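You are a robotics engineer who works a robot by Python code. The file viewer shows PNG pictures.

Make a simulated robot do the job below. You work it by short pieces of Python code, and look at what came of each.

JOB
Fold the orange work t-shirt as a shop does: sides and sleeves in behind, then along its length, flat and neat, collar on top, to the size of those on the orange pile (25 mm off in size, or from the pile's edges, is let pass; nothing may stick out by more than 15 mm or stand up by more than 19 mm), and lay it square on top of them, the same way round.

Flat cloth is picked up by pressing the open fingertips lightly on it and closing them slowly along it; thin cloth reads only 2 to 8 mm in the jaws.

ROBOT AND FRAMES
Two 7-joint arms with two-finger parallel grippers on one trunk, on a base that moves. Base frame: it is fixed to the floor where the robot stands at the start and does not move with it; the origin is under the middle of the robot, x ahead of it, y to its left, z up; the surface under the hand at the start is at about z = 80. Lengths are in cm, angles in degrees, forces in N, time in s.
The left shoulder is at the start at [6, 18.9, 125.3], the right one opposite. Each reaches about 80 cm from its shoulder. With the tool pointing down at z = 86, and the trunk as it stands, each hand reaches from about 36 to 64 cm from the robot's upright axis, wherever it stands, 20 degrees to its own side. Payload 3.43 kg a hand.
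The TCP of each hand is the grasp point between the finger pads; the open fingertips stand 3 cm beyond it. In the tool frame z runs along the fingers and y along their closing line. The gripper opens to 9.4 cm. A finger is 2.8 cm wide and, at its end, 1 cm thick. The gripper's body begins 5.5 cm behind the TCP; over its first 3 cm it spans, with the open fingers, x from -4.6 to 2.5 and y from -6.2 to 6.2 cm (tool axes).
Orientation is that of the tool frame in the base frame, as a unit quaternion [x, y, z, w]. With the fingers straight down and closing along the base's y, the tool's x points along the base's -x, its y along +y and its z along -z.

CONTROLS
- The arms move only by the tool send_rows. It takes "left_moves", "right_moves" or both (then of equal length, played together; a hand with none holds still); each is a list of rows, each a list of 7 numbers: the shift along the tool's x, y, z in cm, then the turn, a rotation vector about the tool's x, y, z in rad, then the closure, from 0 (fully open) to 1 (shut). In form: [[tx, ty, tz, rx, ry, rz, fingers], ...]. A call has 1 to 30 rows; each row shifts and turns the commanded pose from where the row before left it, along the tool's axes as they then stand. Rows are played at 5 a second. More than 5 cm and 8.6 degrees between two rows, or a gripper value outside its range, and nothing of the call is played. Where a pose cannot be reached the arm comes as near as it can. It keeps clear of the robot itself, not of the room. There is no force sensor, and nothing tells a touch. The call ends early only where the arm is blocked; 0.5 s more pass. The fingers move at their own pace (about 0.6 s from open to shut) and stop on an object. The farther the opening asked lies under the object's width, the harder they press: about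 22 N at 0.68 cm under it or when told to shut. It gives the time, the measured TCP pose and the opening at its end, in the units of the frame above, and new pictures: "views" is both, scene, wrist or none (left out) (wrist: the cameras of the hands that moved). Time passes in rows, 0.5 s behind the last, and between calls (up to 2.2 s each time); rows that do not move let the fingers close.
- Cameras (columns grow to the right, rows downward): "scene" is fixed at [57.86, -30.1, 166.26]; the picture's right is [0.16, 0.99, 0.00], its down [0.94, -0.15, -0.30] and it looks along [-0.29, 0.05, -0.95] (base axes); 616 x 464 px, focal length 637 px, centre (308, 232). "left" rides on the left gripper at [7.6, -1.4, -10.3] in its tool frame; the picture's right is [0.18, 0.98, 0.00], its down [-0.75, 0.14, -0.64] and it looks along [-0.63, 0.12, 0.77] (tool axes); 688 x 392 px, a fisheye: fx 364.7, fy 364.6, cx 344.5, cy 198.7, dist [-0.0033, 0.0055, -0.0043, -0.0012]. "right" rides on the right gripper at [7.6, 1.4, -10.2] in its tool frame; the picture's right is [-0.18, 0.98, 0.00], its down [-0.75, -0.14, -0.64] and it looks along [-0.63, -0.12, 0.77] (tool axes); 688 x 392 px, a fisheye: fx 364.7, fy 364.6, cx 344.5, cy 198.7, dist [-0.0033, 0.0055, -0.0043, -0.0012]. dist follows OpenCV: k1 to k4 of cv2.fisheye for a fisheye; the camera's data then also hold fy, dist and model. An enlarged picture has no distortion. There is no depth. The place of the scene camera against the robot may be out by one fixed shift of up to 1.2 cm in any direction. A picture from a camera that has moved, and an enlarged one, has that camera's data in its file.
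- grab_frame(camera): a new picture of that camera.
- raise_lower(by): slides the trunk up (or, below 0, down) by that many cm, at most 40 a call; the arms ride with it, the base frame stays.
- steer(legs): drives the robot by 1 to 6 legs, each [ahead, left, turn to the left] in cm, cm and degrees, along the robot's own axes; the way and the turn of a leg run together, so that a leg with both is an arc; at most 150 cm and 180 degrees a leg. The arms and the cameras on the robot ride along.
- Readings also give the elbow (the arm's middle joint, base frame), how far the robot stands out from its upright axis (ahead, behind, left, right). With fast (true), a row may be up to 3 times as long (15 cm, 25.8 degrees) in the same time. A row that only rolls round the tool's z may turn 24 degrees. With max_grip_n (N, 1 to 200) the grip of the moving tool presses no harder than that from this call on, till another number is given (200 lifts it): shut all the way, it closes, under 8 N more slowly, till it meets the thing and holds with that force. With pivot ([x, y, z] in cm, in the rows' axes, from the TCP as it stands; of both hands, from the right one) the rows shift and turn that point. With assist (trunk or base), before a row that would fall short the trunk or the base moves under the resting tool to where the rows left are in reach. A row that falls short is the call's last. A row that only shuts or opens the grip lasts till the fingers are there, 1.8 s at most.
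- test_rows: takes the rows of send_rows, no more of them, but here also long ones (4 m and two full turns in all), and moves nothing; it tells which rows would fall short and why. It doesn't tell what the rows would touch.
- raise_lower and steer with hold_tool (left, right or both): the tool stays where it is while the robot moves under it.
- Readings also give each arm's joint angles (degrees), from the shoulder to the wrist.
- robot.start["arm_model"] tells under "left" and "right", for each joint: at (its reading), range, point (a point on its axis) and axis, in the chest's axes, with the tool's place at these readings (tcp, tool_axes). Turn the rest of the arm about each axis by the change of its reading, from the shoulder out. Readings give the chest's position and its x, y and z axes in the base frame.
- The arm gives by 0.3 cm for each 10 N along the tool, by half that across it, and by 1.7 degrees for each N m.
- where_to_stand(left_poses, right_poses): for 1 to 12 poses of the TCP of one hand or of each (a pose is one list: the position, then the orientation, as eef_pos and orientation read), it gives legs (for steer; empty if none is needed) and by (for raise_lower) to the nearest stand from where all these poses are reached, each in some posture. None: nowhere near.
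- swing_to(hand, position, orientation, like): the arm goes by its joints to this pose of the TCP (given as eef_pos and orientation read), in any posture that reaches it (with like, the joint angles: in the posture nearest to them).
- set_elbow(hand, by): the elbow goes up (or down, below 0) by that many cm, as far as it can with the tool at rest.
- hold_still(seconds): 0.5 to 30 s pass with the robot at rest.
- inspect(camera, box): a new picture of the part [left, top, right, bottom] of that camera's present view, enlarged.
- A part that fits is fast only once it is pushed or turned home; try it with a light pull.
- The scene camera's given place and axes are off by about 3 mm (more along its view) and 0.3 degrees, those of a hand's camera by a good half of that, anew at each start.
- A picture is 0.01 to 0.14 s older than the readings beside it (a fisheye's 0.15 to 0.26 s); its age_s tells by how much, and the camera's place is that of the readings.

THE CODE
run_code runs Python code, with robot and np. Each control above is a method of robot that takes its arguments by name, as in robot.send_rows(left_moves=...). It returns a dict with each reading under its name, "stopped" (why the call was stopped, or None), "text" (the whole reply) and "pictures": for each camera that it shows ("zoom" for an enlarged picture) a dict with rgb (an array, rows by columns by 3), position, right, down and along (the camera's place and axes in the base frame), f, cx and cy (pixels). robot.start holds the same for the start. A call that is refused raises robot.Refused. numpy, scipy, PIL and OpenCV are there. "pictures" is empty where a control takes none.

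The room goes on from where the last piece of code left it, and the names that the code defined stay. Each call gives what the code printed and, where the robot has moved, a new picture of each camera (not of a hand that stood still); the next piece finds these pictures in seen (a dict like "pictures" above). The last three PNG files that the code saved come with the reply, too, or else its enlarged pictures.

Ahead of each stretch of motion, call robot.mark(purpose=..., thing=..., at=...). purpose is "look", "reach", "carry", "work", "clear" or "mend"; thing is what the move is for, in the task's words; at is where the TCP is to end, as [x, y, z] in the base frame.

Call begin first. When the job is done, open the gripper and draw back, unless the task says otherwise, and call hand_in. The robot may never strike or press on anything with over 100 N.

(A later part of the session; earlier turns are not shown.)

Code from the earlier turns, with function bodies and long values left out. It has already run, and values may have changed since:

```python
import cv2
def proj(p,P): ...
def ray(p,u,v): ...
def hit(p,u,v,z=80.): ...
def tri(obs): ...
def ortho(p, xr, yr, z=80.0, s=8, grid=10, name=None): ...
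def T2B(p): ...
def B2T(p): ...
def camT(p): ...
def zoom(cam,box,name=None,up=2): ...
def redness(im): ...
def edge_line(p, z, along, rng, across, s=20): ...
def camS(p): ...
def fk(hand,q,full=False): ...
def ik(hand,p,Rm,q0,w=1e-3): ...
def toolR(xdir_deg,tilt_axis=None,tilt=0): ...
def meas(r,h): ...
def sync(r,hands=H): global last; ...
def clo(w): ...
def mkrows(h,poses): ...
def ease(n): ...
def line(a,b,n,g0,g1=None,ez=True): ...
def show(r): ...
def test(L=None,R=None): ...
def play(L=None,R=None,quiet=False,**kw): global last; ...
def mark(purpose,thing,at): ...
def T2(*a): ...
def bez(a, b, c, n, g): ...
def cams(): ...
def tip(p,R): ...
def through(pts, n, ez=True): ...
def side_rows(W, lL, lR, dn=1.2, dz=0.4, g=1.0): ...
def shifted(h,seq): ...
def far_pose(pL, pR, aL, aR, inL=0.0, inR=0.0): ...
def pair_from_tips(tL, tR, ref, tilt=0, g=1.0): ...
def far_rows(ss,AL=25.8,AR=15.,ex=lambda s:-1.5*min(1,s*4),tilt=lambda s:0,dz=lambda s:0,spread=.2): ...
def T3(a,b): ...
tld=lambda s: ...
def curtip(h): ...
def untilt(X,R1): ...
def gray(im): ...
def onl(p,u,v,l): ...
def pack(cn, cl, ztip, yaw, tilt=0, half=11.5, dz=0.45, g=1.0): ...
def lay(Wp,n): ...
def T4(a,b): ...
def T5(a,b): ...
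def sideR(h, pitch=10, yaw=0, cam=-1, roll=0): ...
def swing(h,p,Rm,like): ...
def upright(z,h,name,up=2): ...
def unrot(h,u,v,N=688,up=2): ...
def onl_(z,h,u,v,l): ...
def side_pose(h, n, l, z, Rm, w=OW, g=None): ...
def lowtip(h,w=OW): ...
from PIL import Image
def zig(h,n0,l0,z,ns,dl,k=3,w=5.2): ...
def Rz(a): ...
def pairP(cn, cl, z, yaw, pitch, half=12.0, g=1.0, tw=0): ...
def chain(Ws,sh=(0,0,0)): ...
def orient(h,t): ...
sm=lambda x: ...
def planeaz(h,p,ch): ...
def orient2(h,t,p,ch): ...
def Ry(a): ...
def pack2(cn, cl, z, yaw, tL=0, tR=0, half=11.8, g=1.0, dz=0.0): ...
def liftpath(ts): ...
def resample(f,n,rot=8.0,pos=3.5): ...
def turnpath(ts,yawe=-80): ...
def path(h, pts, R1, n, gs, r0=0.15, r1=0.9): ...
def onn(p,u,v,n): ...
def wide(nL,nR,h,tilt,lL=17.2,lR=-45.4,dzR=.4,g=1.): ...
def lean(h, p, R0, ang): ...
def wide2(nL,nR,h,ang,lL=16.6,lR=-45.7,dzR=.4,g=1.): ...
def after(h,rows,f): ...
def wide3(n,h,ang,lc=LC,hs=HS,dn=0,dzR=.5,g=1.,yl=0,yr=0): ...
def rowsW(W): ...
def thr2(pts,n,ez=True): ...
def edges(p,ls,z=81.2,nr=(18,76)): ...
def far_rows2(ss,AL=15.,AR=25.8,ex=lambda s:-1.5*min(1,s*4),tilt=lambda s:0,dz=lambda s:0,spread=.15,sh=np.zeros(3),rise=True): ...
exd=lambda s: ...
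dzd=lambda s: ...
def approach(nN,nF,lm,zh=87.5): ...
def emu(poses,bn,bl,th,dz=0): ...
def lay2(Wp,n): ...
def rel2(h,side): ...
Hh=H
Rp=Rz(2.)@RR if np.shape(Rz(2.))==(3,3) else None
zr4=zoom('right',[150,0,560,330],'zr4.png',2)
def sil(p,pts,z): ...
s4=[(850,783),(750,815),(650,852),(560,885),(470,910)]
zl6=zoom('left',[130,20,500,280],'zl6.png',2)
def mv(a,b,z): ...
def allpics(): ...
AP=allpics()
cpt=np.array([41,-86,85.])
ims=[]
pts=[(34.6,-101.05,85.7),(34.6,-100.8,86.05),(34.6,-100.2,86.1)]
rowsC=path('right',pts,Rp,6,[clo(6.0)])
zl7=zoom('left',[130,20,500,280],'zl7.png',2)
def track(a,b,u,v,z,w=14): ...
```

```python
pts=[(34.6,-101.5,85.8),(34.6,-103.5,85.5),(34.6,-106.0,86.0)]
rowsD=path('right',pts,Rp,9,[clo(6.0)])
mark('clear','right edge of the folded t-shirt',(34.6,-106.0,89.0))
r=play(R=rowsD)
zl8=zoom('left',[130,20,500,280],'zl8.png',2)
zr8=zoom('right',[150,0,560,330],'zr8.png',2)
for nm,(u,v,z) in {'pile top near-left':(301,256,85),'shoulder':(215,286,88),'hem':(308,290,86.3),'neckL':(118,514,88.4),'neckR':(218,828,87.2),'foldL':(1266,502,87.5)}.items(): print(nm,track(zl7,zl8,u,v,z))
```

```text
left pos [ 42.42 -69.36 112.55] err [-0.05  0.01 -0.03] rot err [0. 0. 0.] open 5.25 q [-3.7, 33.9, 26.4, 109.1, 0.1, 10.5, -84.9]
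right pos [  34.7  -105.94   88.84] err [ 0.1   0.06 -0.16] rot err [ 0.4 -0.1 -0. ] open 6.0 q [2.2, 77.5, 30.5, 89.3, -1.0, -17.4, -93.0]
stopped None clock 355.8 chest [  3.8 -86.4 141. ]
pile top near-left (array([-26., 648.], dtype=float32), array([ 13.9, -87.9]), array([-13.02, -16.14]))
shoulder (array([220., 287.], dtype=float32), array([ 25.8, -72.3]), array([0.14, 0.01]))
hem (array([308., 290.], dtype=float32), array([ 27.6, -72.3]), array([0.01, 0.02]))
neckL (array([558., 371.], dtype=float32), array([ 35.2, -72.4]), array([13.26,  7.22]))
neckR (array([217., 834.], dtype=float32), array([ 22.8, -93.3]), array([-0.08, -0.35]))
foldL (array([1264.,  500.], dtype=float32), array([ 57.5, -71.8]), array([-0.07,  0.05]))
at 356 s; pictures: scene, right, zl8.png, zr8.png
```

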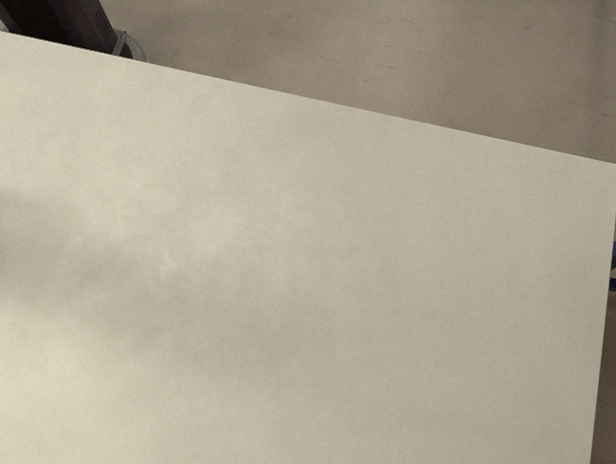

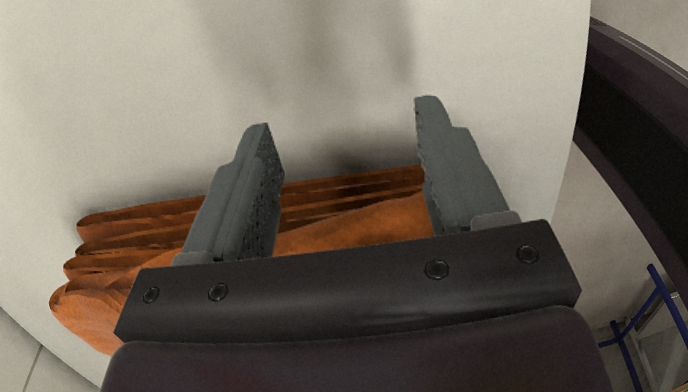

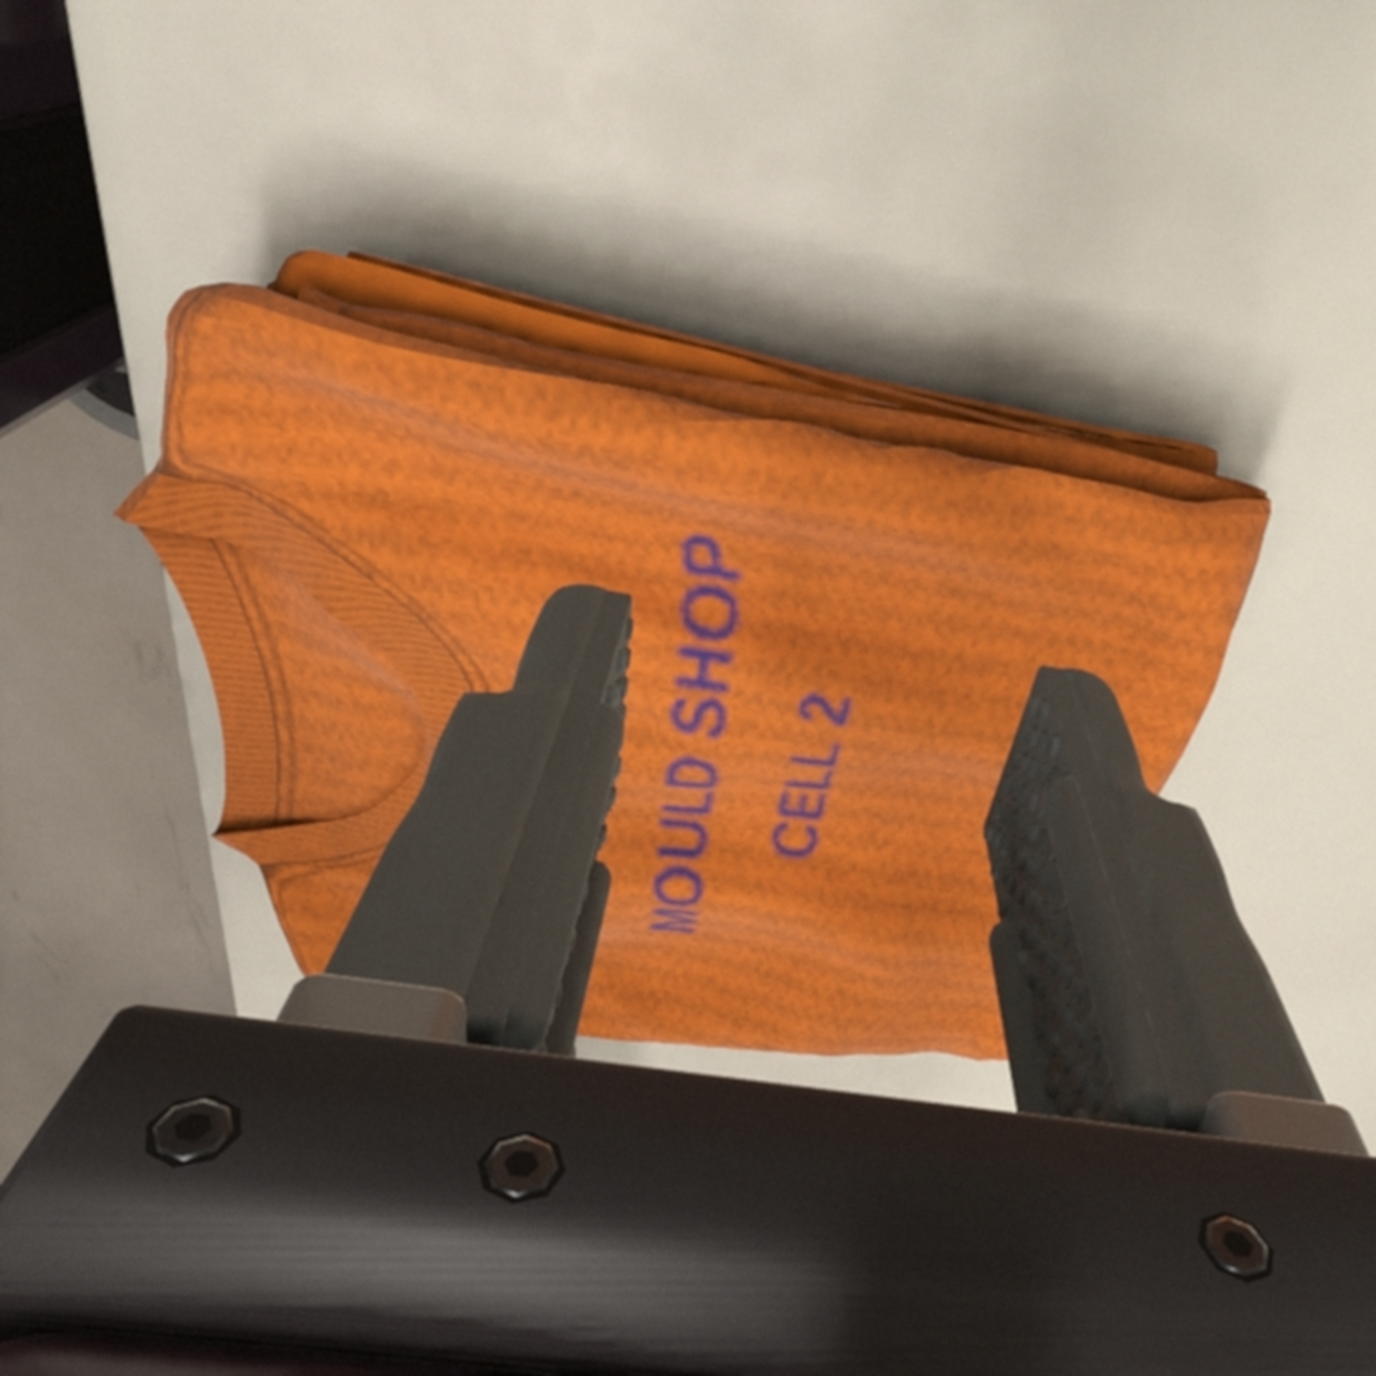

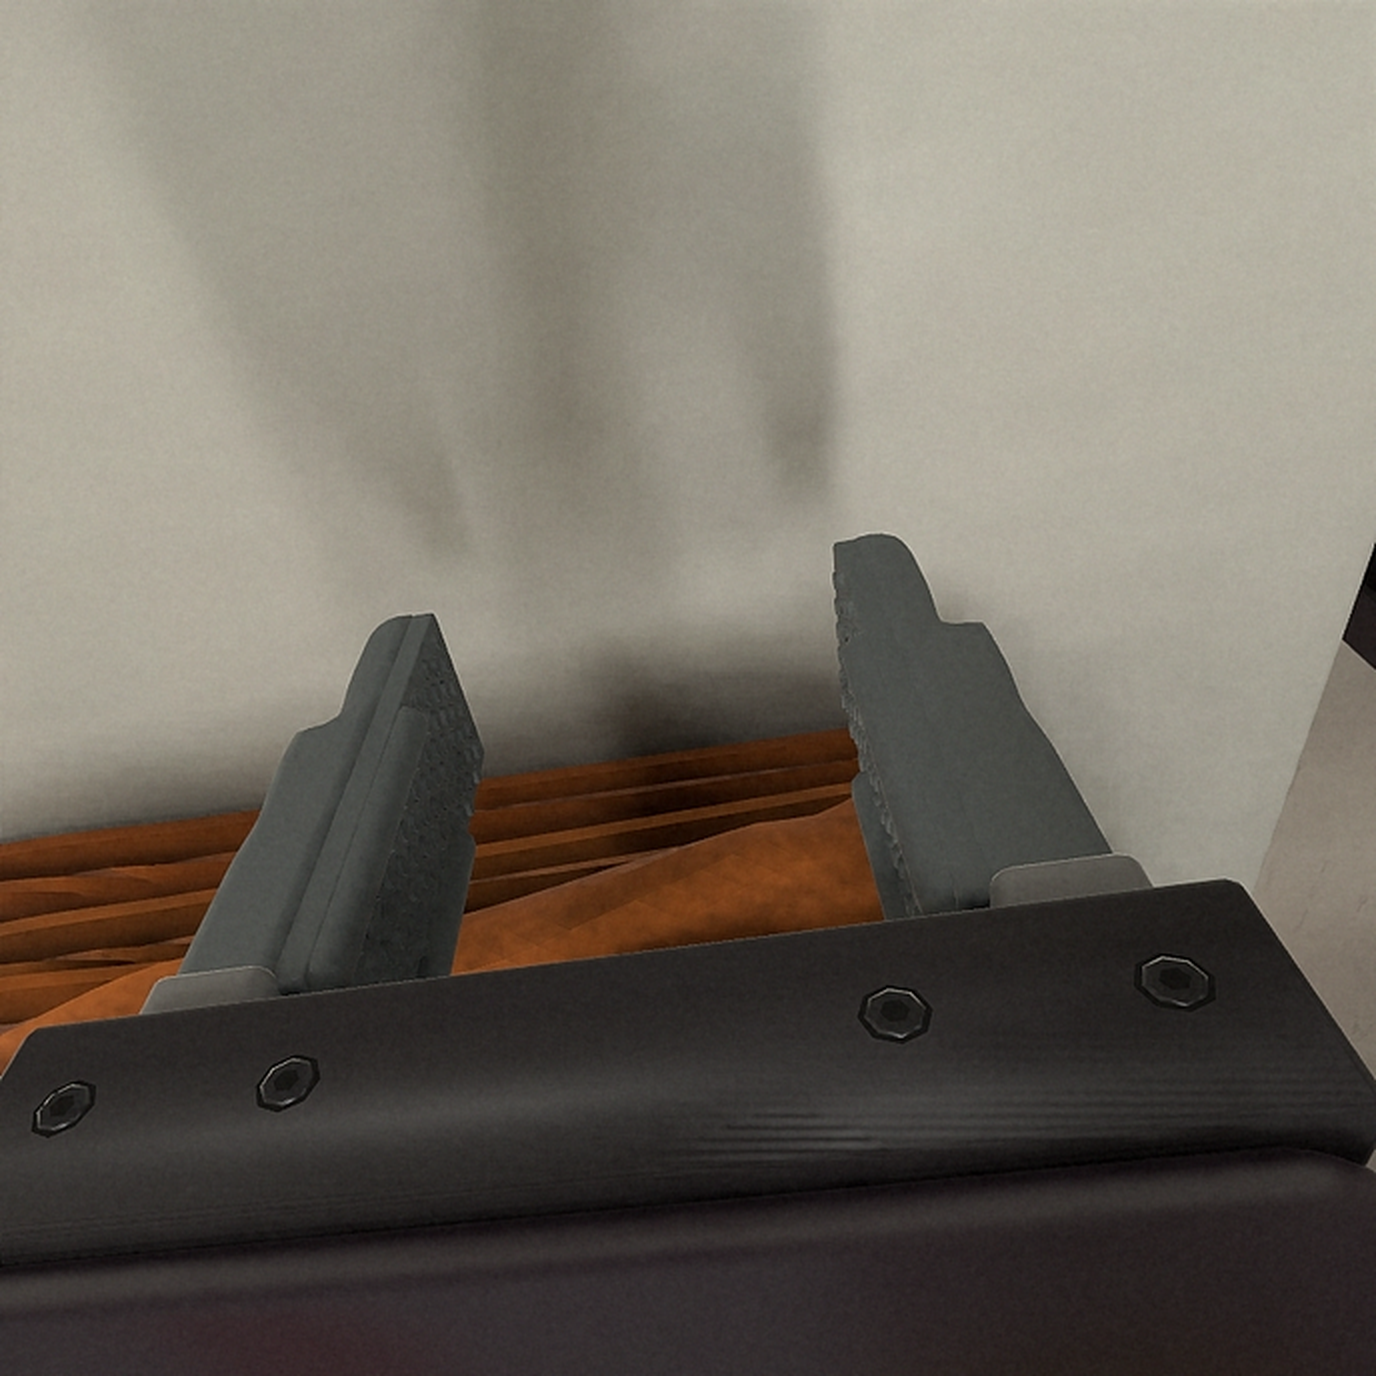

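```python
s8=[(852,798),(780,820),(700,840),(600,870),(465,912)]
for z in (83.5,84,84.5,85,85.5):
    print(z,[(round(x[0],1),round(x[1],1)) for x in sil(zr8,s8,z)],' before',[(round(x[0],1),round(x[1],1)) for x in sil(zr4,s4,z)])
Hh(zr8,{'bottom':(600,762),'mid':(600,826),'top':(560,868)},(80.3,82,83.8))
Hh(zr4,{'bottom':(600,790),'mid':(600,842),'top':(500,880)},(80.3,82,83.8))
```

```text
83.5 [(31.1, -100.6), (32.6, -100.2), (34.4, -99.9), (36.6, -99.4), (40.0, -98.5)]  before [(31.3, -102.3), (33.2, -101.8), (35.2, -101.1), (37.1, -100.5), (39.1, -100.1)]
84 [(31.2, -101.0), (32.6, -100.7), (34.3, -100.4), (36.5, -99.8), (39.7, -99.0)]  before [(31.4, -102.7), (33.2, -102.2), (35.1, -101.6), (37.0, -101.0), (38.9, -100.6)]
84.5 [(31.3, -101.4), (32.7, -101.1), (34.3, -100.8), (36.4, -100.3), (39.5, -99.5)]  before [(31.5, -103.1), (33.2, -102.6), (35.1, -102.0), (36.9, -101.4), (38.7, -101.0)]
85 [(31.3, -101.9), (32.7, -101.5), (34.3, -101.3), (36.3, -100.8), (39.3, -100.0)]  before [(31.5, -103.5), (33.2, -103.0), (35.0, -102.5), (36.7, -101.9), (38.5, -101.5)]
85.5 [(31.4, -102.3), (32.7, -102.0), (34.2, -101.7), (36.2, -101.2), (39.1, -100.5)]  before [(31.6, -103.9), (33.2, -103.5), (35.0, -102.9), (36.6, -102.4), (38.3, -102.0)]
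bottom [(80.3, 36.6, -100.0), (82, 36.4, -101.2), (83.8, 36.1, -102.5)]
mid [(80.3, 37.0, -97.9), (82, 36.7, -99.4), (83.8, 36.4, -100.9)]
top [(80.3, 38.3, -96.6), (82, 37.9, -98.2), (83.8, 37.4, -99.8)]
bottom [(80.3, 36.5, -100.3), (82, 36.2, -101.6), (83.8, 35.8, -103.0)]
mid [(80.3, 36.7, -98.7), (82, 36.4, -100.2), (83.8, 36.1, -101.8)]
top [(80.3, 39.4, -97.9), (82, 38.8, -99.4), (83.8, 38.2, -101.1)]
at 356 s; pictures: none, as the robot has not moved
```

```python
rowsE=path('right',[(35.5,-106.0,93),(38,-104.5,102),(41.0,-101.5,110.2)],Rp,10,[clo(6.0)])
mark('clear','folded t-shirt on the pile',(41.0,-101.5,113.2))
r=play(R=rowsE)
zr9=zoom('right',[150,0,560,300],'zr9.png',2)
zr10=zoom('right',[360,0,540,102],'zr10.png',2)
zr11=zoom('right',[170,0,370,114],'zr11.png',2)
```

```text
left pos [ 42.44 -69.35 112.54] err [-0.04  0.03 -0.03] rot err [0. 0. 0.] open 5.25 q [-3.7, 34.8, 23.9, 110.8, 0.1, 10.4, -85.0]
right pos [  41.12 -101.44  113.12] err [ 0.12  0.06 -0.08] rot err [ 0.4 -0.1 -0. ] open 6.0 q [-6.4, 32.8, 24.1, 114.2, 1.6, 8.7, -86.9]
stopped None clock 358.4 chest [  3.8 -86.3 140.8]
at 358 s; pictures: scene, right, zr9.png, zr10.png, zr11.png
```

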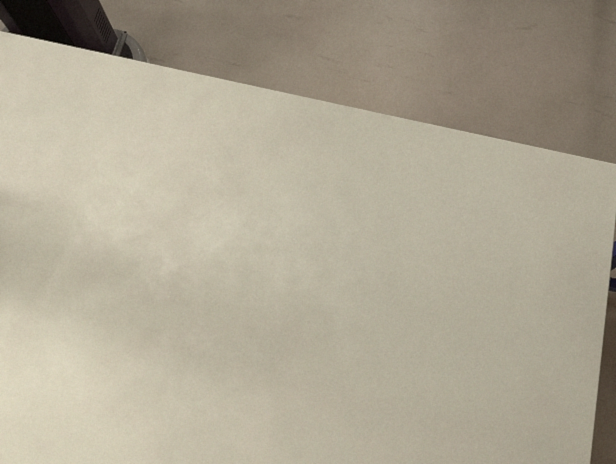

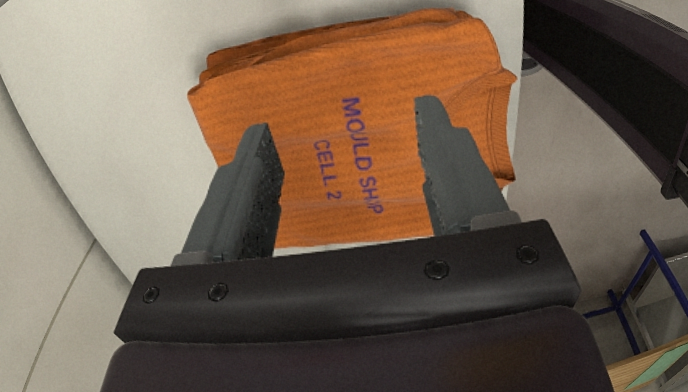

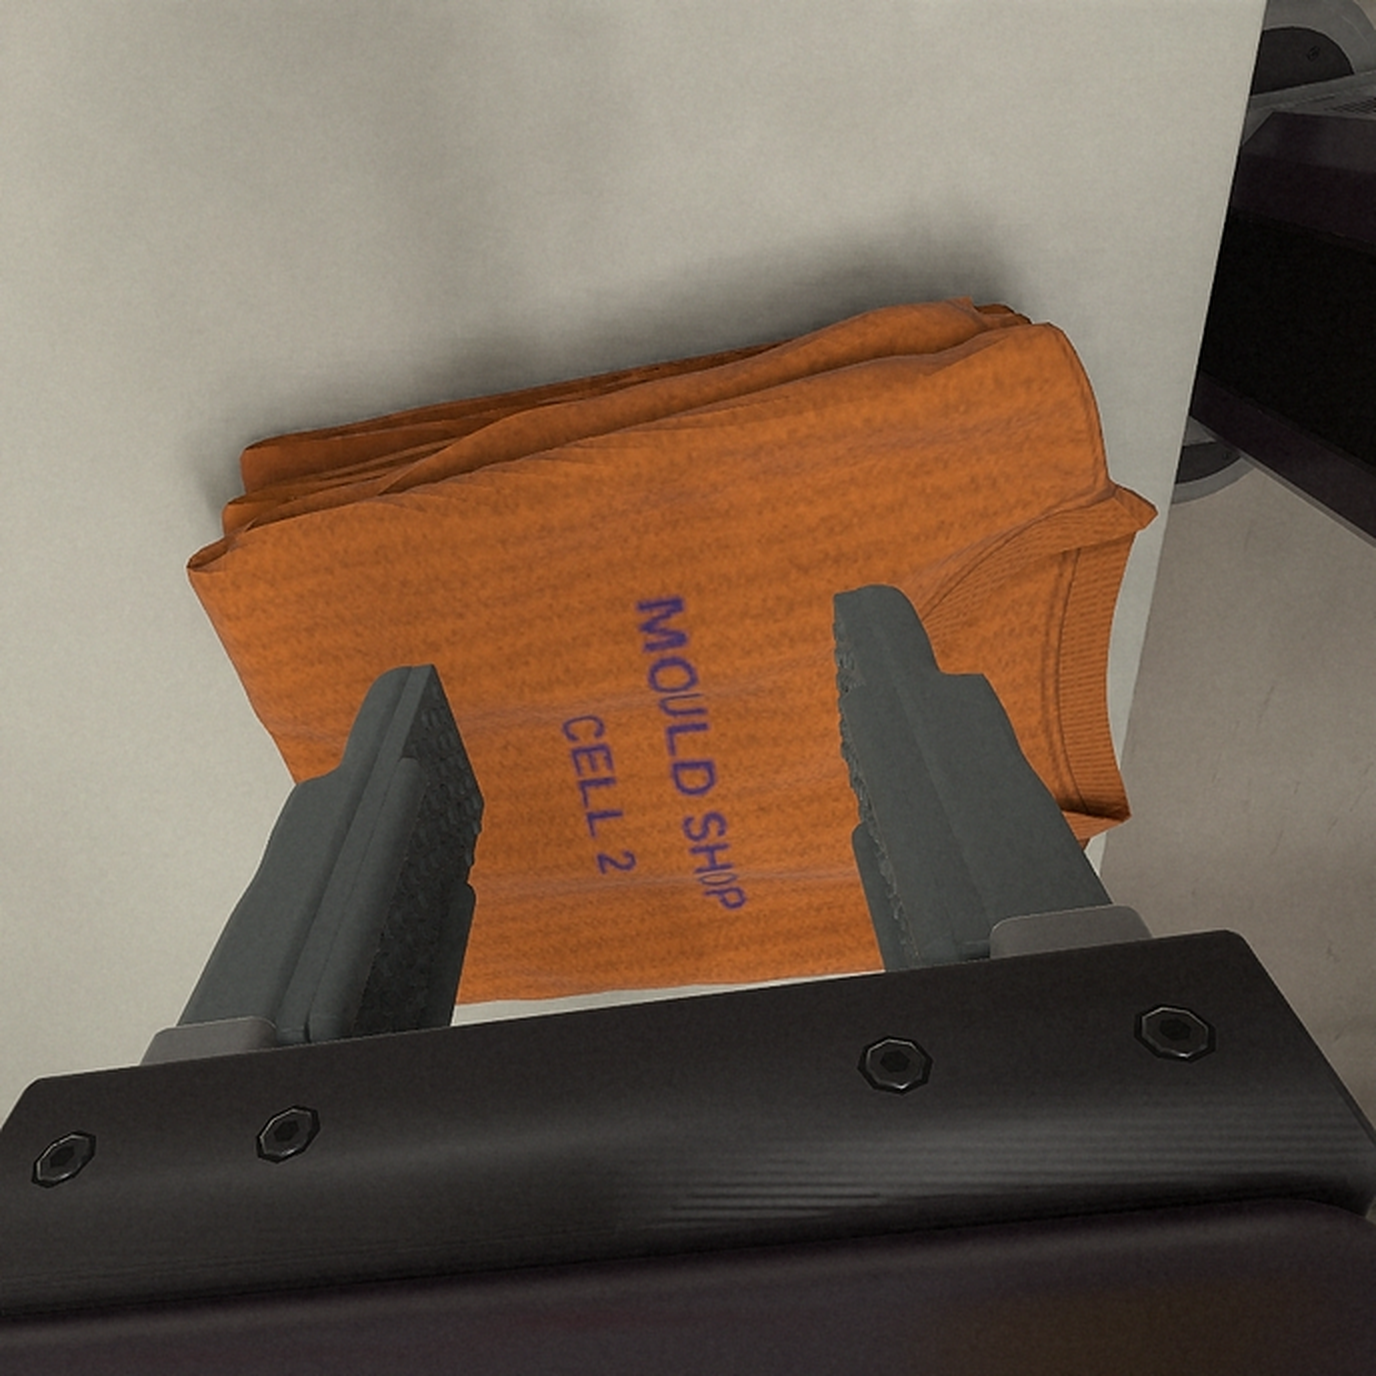

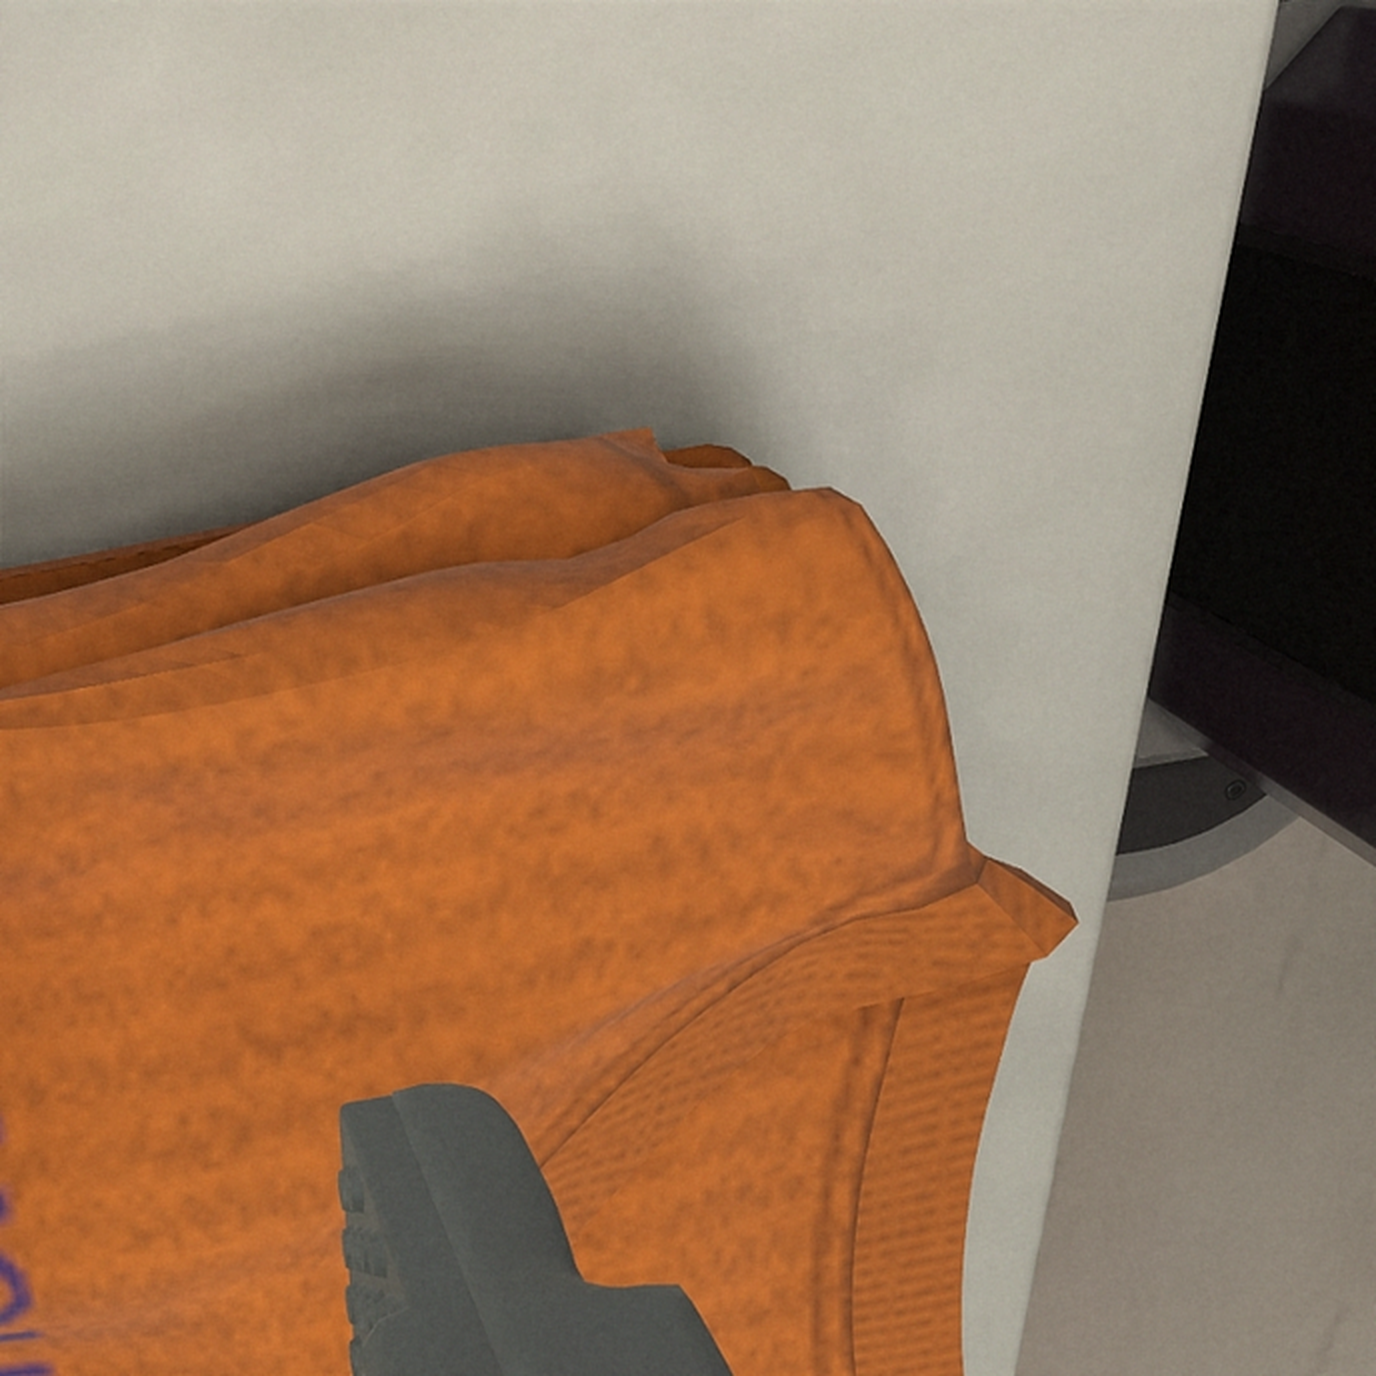

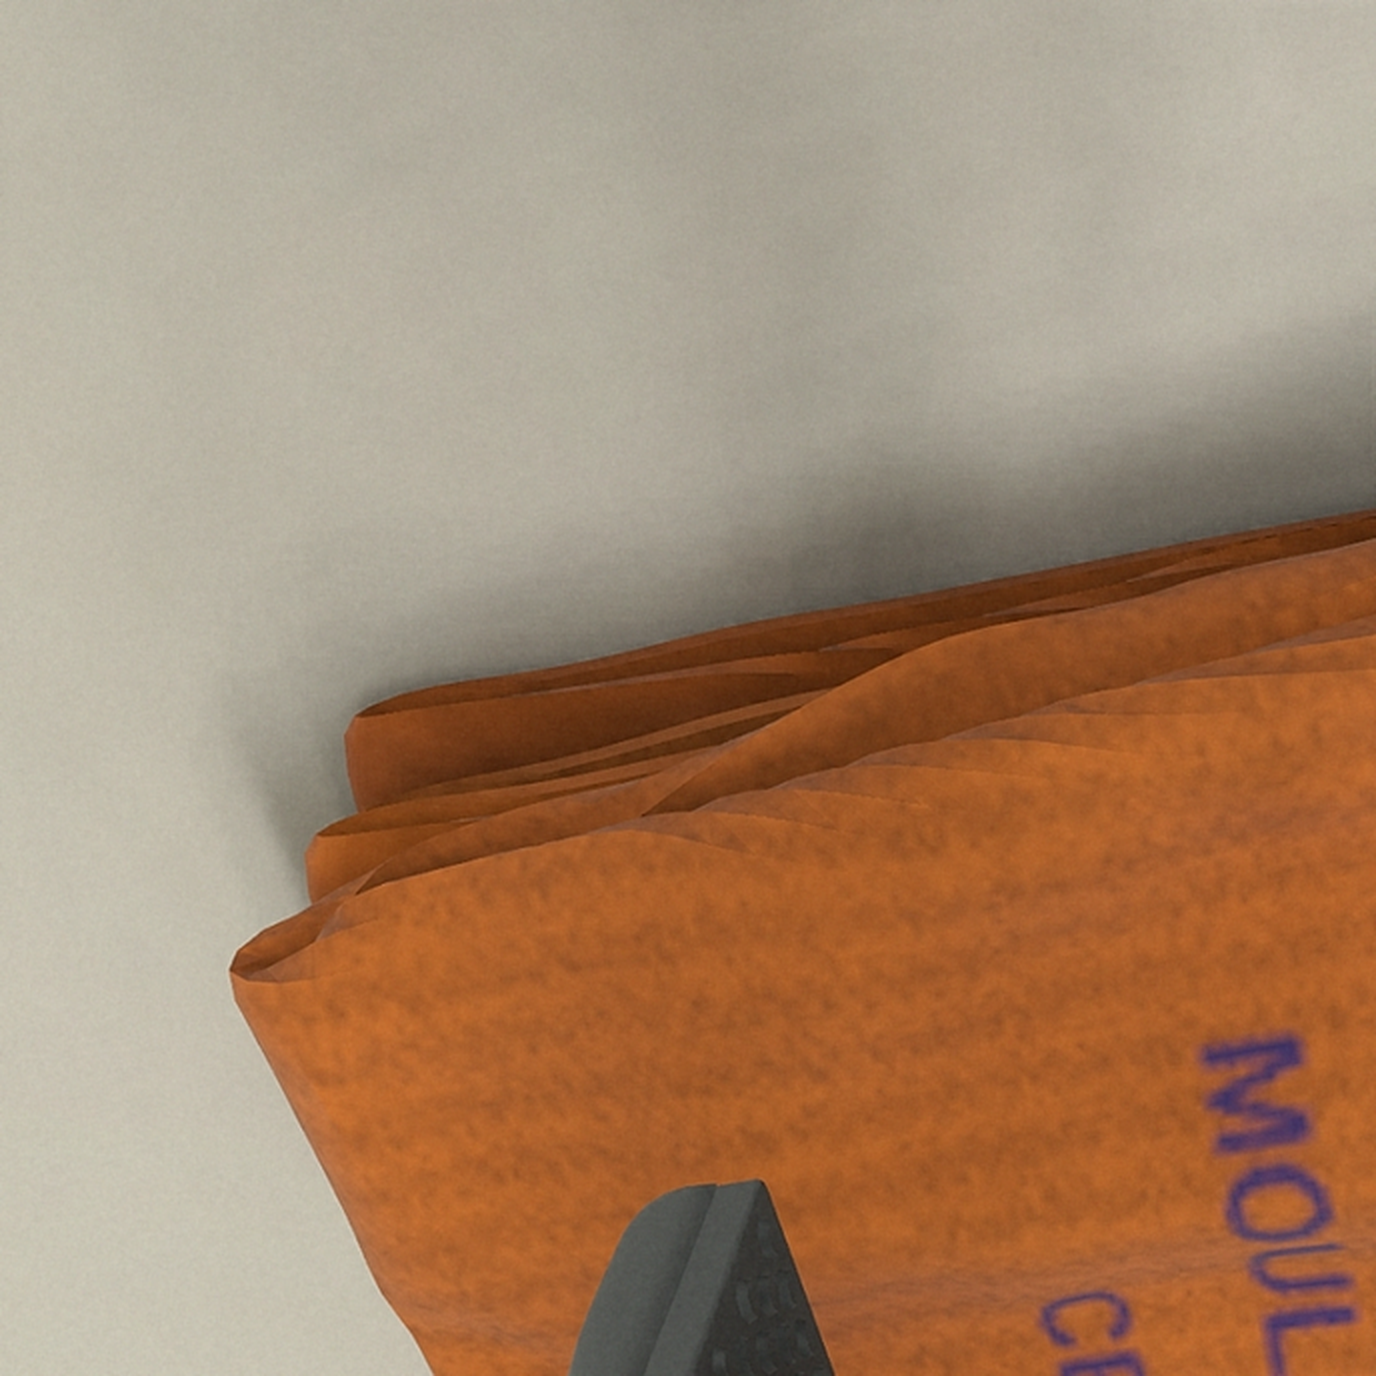

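```python
s10=[(652,429),(560,440),(460,453),(350,486),(250,525),(120,571),(0,604)]
for z in (83.5,84,84.5,85):
    a=sil(zr10,s10,z); b=sil(zr8,s8,z)
    print(z,[(round(x[0],1),round(x[1],1),round(float(np.interp(x[0],a[:,0],a[:,1])),1)) for x in b],'corner',np.round(a[0,:2],1))
Hh(zr10,{'top sh':(828,488),'top2':(690,506),'top3':(500,562),'top4':(250,622),'neckR':(1077,920),'midpile':(710,445)},(82.5,86,87,88))
Hh(zr11,{'corner':(231,968),'piletop':(318,835),'pile2':(355,716)},(81,84.3,87.5))
# heights by plane sweep between the two hand cameras
zlA=zoom('left',[130,20,500,280],None)
from scipy.ndimage import gaussian_filter as GF, uniform_filter as UF
def feat(p,z):
    im=ortho(p,(20,62),(-104,-69),z,10,0).astype(np.float32)
    g=np.log(im[...,0]+im[...,1]*1.2+20); m=(im[...,0]-im[...,2]>45)|((im[...,2]-im[...,1]>12))
    return GF(g,1.2)-GF(g,6),m
zsw=np.arange(86,92.01,.1); sc_=[]; ms=[]
for z in zsw:
    a,ma=feat(zlA,z); b,mb=feat(zr9,z); w=31
    sc_.append(UF(a*b,w)/np.sqrt(UF(a*a,w)*UF(b*b,w)+1e-12)); ms.append(UF((ma&mb).astype(float),w+8))
sc_=np.array(sc_); ms=np.array(ms); sc_[ms<.97]=-1
bz=zsw[sc_.argmax(0)]; bs=sc_.max(0)
print('      '+' '.join(f'{l:5.0f}' for l in np.arange(-74,-101,-2)))
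for n_ in np.arange(58,22,-2):
    i=int((62-n_)*10); print(f'{n_:4.0f}  '+' '.join((f'{bz[i,int((-69-l)*10)]:5.1f}' if bs[i,int((-69-l)*10)]>.55 else '    .') for l in np.arange(-74,-101,-2)))
o=np.hstack([ortho(zlA,(18,64),(-106,-66),88.,16,5),ortho(zr9,(18,64),(-106,-66),88.,16,5)]); Image.fromarray(o).save('o.png')
```

```text
83.5 [(31.1, -100.6, -100.9), (32.6, -100.2, -100.9), (34.4, -99.9, -100.7), (36.6, -99.4, -100.3), (40.0, -98.5, -99.9)] corner [  29.2 -100.8]
84 [(31.2, -101.0, -101.0), (32.6, -100.7, -101.0), (34.3, -100.4, -100.8), (36.5, -99.8, -100.4), (39.7, -99.0, -100.0)] corner [  29.4 -100.9]
84.5 [(31.3, -101.4, -101.1), (32.7, -101.1, -101.1), (34.3, -100.8, -100.9), (36.4, -100.3, -100.5), (39.5, -99.5, -100.1)] corner [  29.5 -101. ]
85 [(31.3, -101.9, -101.2), (32.7, -101.5, -101.3), (34.3, -101.3, -101.1), (36.3, -100.8, -100.7), (39.3, -100.0, -100.3)] corner [  29.6 -101.2]
top sh [(82.5, 26.0, -99.3), (86, 27.2, -100.2), (87, 27.6, -100.4), (88, 27.9, -100.7)]
top2 [(82.5, 28.3, -99.4), (86, 29.3, -100.2), (87, 29.6, -100.5), (88, 29.8, -100.7)]
top3 [(82.5, 31.4, -99.0), (86, 32.1, -99.9), (87, 32.3, -100.1), (88, 32.5, -100.4)]
top4 [(82.5, 35.6, -98.7), (86, 35.9, -99.6), (87, 36.0, -99.9), (88, 36.1, -100.1)]
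neckR [(82.5, 20.6, -91.3), (86, 22.3, -92.8), (87, 22.7, -93.3), (88, 23.2, -93.7)]
midpile [(82.5, 28.0, -100.3), (86, 29.0, -101.0), (87, 29.3, -101.2), (88, 29.6, -101.5)]
corner [(81, 63.1, -94.8), (84.3, 61.3, -96.0), (87.5, 59.5, -97.0)]
piletop [(81, 60.1, -97.2), (84.3, 58.5, -98.1), (87.5, 57.0, -99.0)]
pile2 [(81, 58.4, -99.2), (84.3, 56.9, -100.0), (87.5, 55.5, -100.8)]
        -74   -76   -78   -80   -82   -84   -86   -88   -90   -92   -94   -96   -98  -100
  58      .     .     .     .     .     .     .     .     .     .     .     .     .     .
  56      .     .     .     .     .     .     .     .     .     .     .     .     .     .
  54      .     .     .     .     .     .     .     .     .     .     .     .     .     .
  52      .     .     .     .     .     .     .     .     .     .     .     .     .     .
  50      .     .  88.2  87.0  89.4     .     .     .     .     .     .     .     .     .
  48      .     .  89.0     .  89.1  89.0  89.8     .     .     .     .     .     .     .
  46      .     .     .     .     .     .     .     .  88.3  87.2     .     .     .     .
  44      .     .  88.9     .     .     .     .     .     .     .     .     .     .     .
  42      .     .     .     .     .     .     .     .     .     .     .     .     .     .
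  40      .     .     .     .     .     .     .     .     .     .     .     .     .     .
  38      .  86.1     .     .     .     .     .     .     .     .     .     .     .     .
  36   89.2     .     .     .     .     .     .     .     .     .     .     .     .     .
  34      .     .     .     .     .     .     .     .     .     .     .     .     .     .
  32      .     .     .     .     .     .     .     .     .     .     .     .     .     .
  30      .     .     .     .     .     .     .     .     .     .     .     .     .     .
  28      .     .     .     .     .     .     .     .     .     .     .     .     .     .
  26      .     .     .     .     .     .     .     .     .  87.0     .     .     .     .
  24      .     .     .     .     .     .     .     .     .     .     .     .     .     .
at 358 s; pictures: o.png
```

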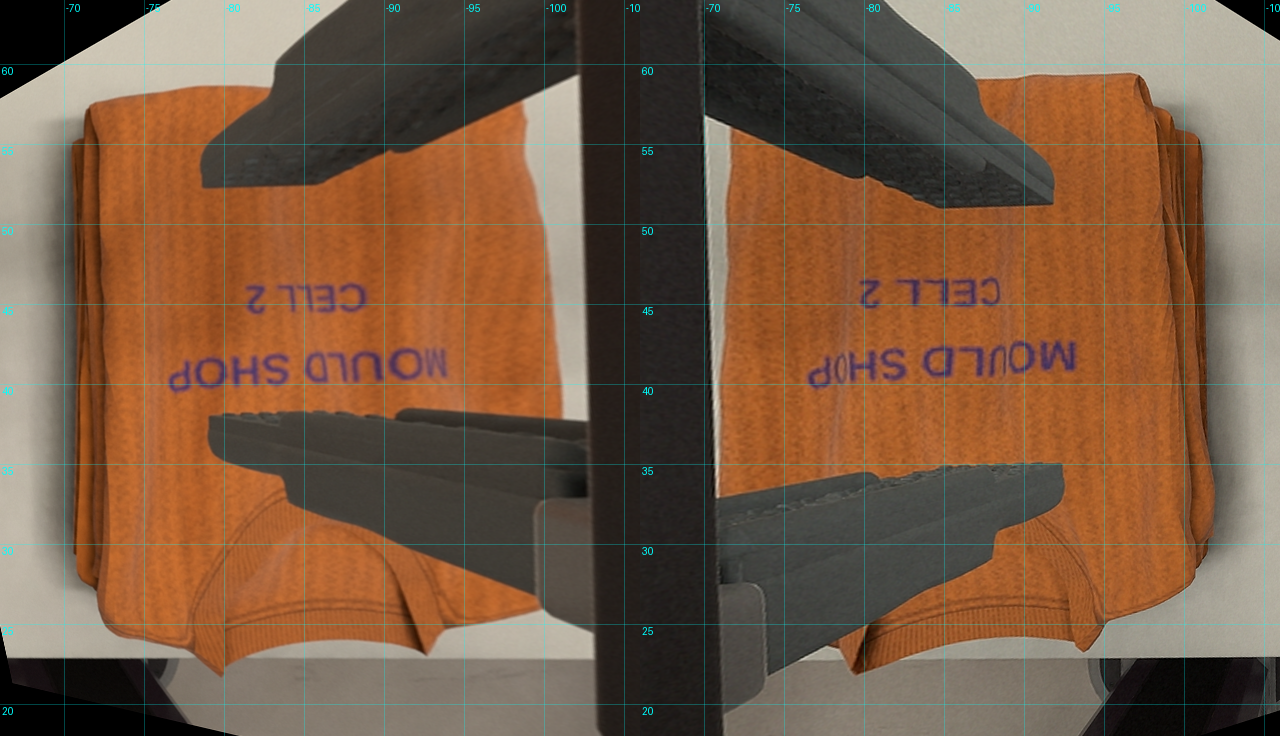

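```python
zlB=zoom('left',[265,80,385,230],None); zrB=zoom('right',[290,85,410,225],None)
a=ortho(zlB,(37,49),(-96,-74),89.,56,1); b=ortho(zrB,(37,49),(-96,-74),89.,56,1)
Image.fromarray(np.vstack([a,b])).save('o.png')
def ink(p,z):
    im=ortho(p,(37,49),(-96,-74),z,20,0).astype(np.float32)
    return GF(np.clip((im[...,2]+10)/(im[...,0]+10),0,1.2),1)
zsw=np.arange(87,92,.05); S_=[]
for z in zsw:
    A_=ink(zlB,z);B_=ink(zrB,z); row=[]
    for r0,r1 in ((130,200),(40,105)):
        x=A_[r0:r1]-A_[r0:r1].mean(); y=B_[r0:r1]-B_[r0:r1].mean()
        num=UF((x*y).mean(0),25); row.append(num/np.sqrt(UF((x*x).mean(0),25)*UF((y*y).mean(0),25)))
    S_.append(row)
S_=np.array(S_)
for k in (0,1):
    print([(float(-74-c/20),round(float(zsw[S_[:,k,c].argmax()]),1),round(float(S_[:,k,c].max()),2)) for c in range(50,400,20)])
```

```text
[(-76.5, 88.1, 0.82), (-77.5, 88.0, 0.77), (-78.5, 88.6, 0.56), (-79.5, 90.1, 0.73), (-80.5, 89.1, 0.75), (-81.5, 89.0, 0.8), (-82.5, 91.2, 0.6), (-83.5, 89.0, 0.74), (-84.5, 89.0, 0.72), (-85.5, 91.9, 0.69), (-86.5, 91.7, 0.7), (-87.5, 88.1, 0.72), (-88.5, 89.7, 0.74), (-89.5, 91.3, 0.81), (-90.5, 91.7, 0.56), (-91.5, 89.2, 0.53), (-92.5, 87.8, 0.54), (-93.5, 88.5, 0.75)]
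[(-76.5, 88.6, 0.97), (-77.5, 88.8, 1.0), (-78.5, 90.6, 1.0), (-79.5, 90.0, 1.0), (-80.5, 89.3, 0.56), (-81.5, 90.9, 0.71), (-82.5, 89.1, 0.56), (-83.5, 88.8, 0.68), (-84.5, 87.4, 0.68), (-85.5, 91.6, 0.65), (-86.5, 91.6, 0.81), (-87.5, 89.3, 0.65), (-88.5, 91.9, 0.48), (-89.5, 88.1, 0.94), (-90.5, 87.1, 1.0), (-91.5, 87.3, 1.0), (-92.5, 90.6, 1.0), (-93.5, 89.6, 1.0)]
at 358 s; pictures: o.png
```

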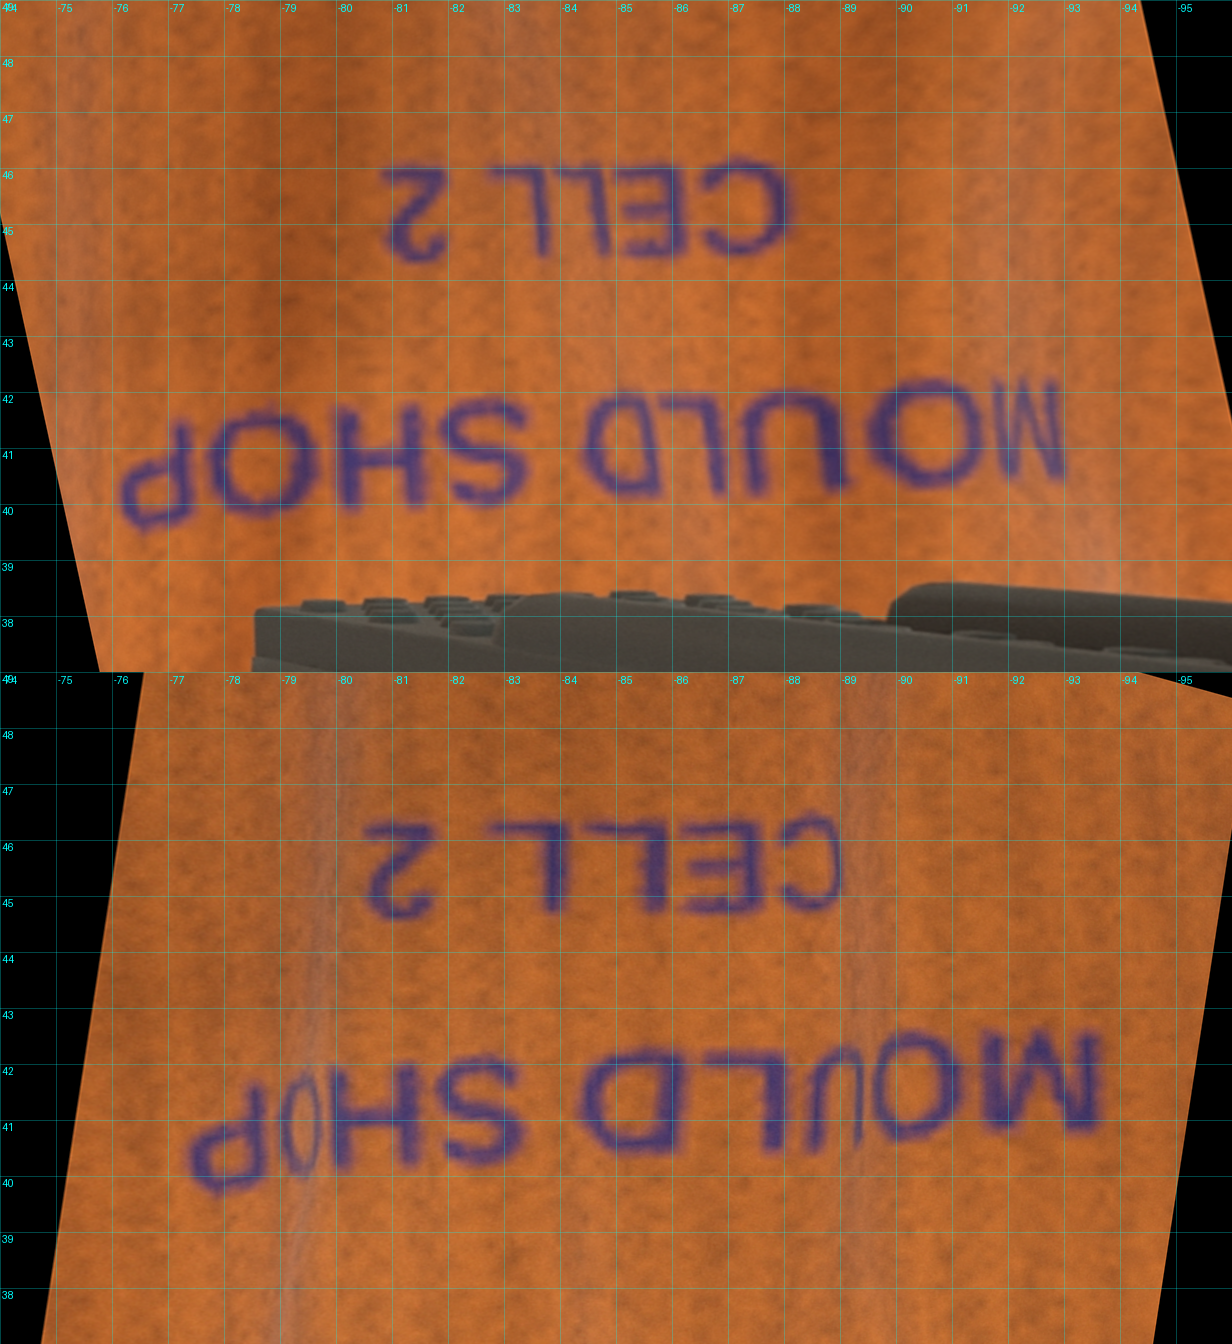

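Request:
hand_in()

```text
Handed in.
```

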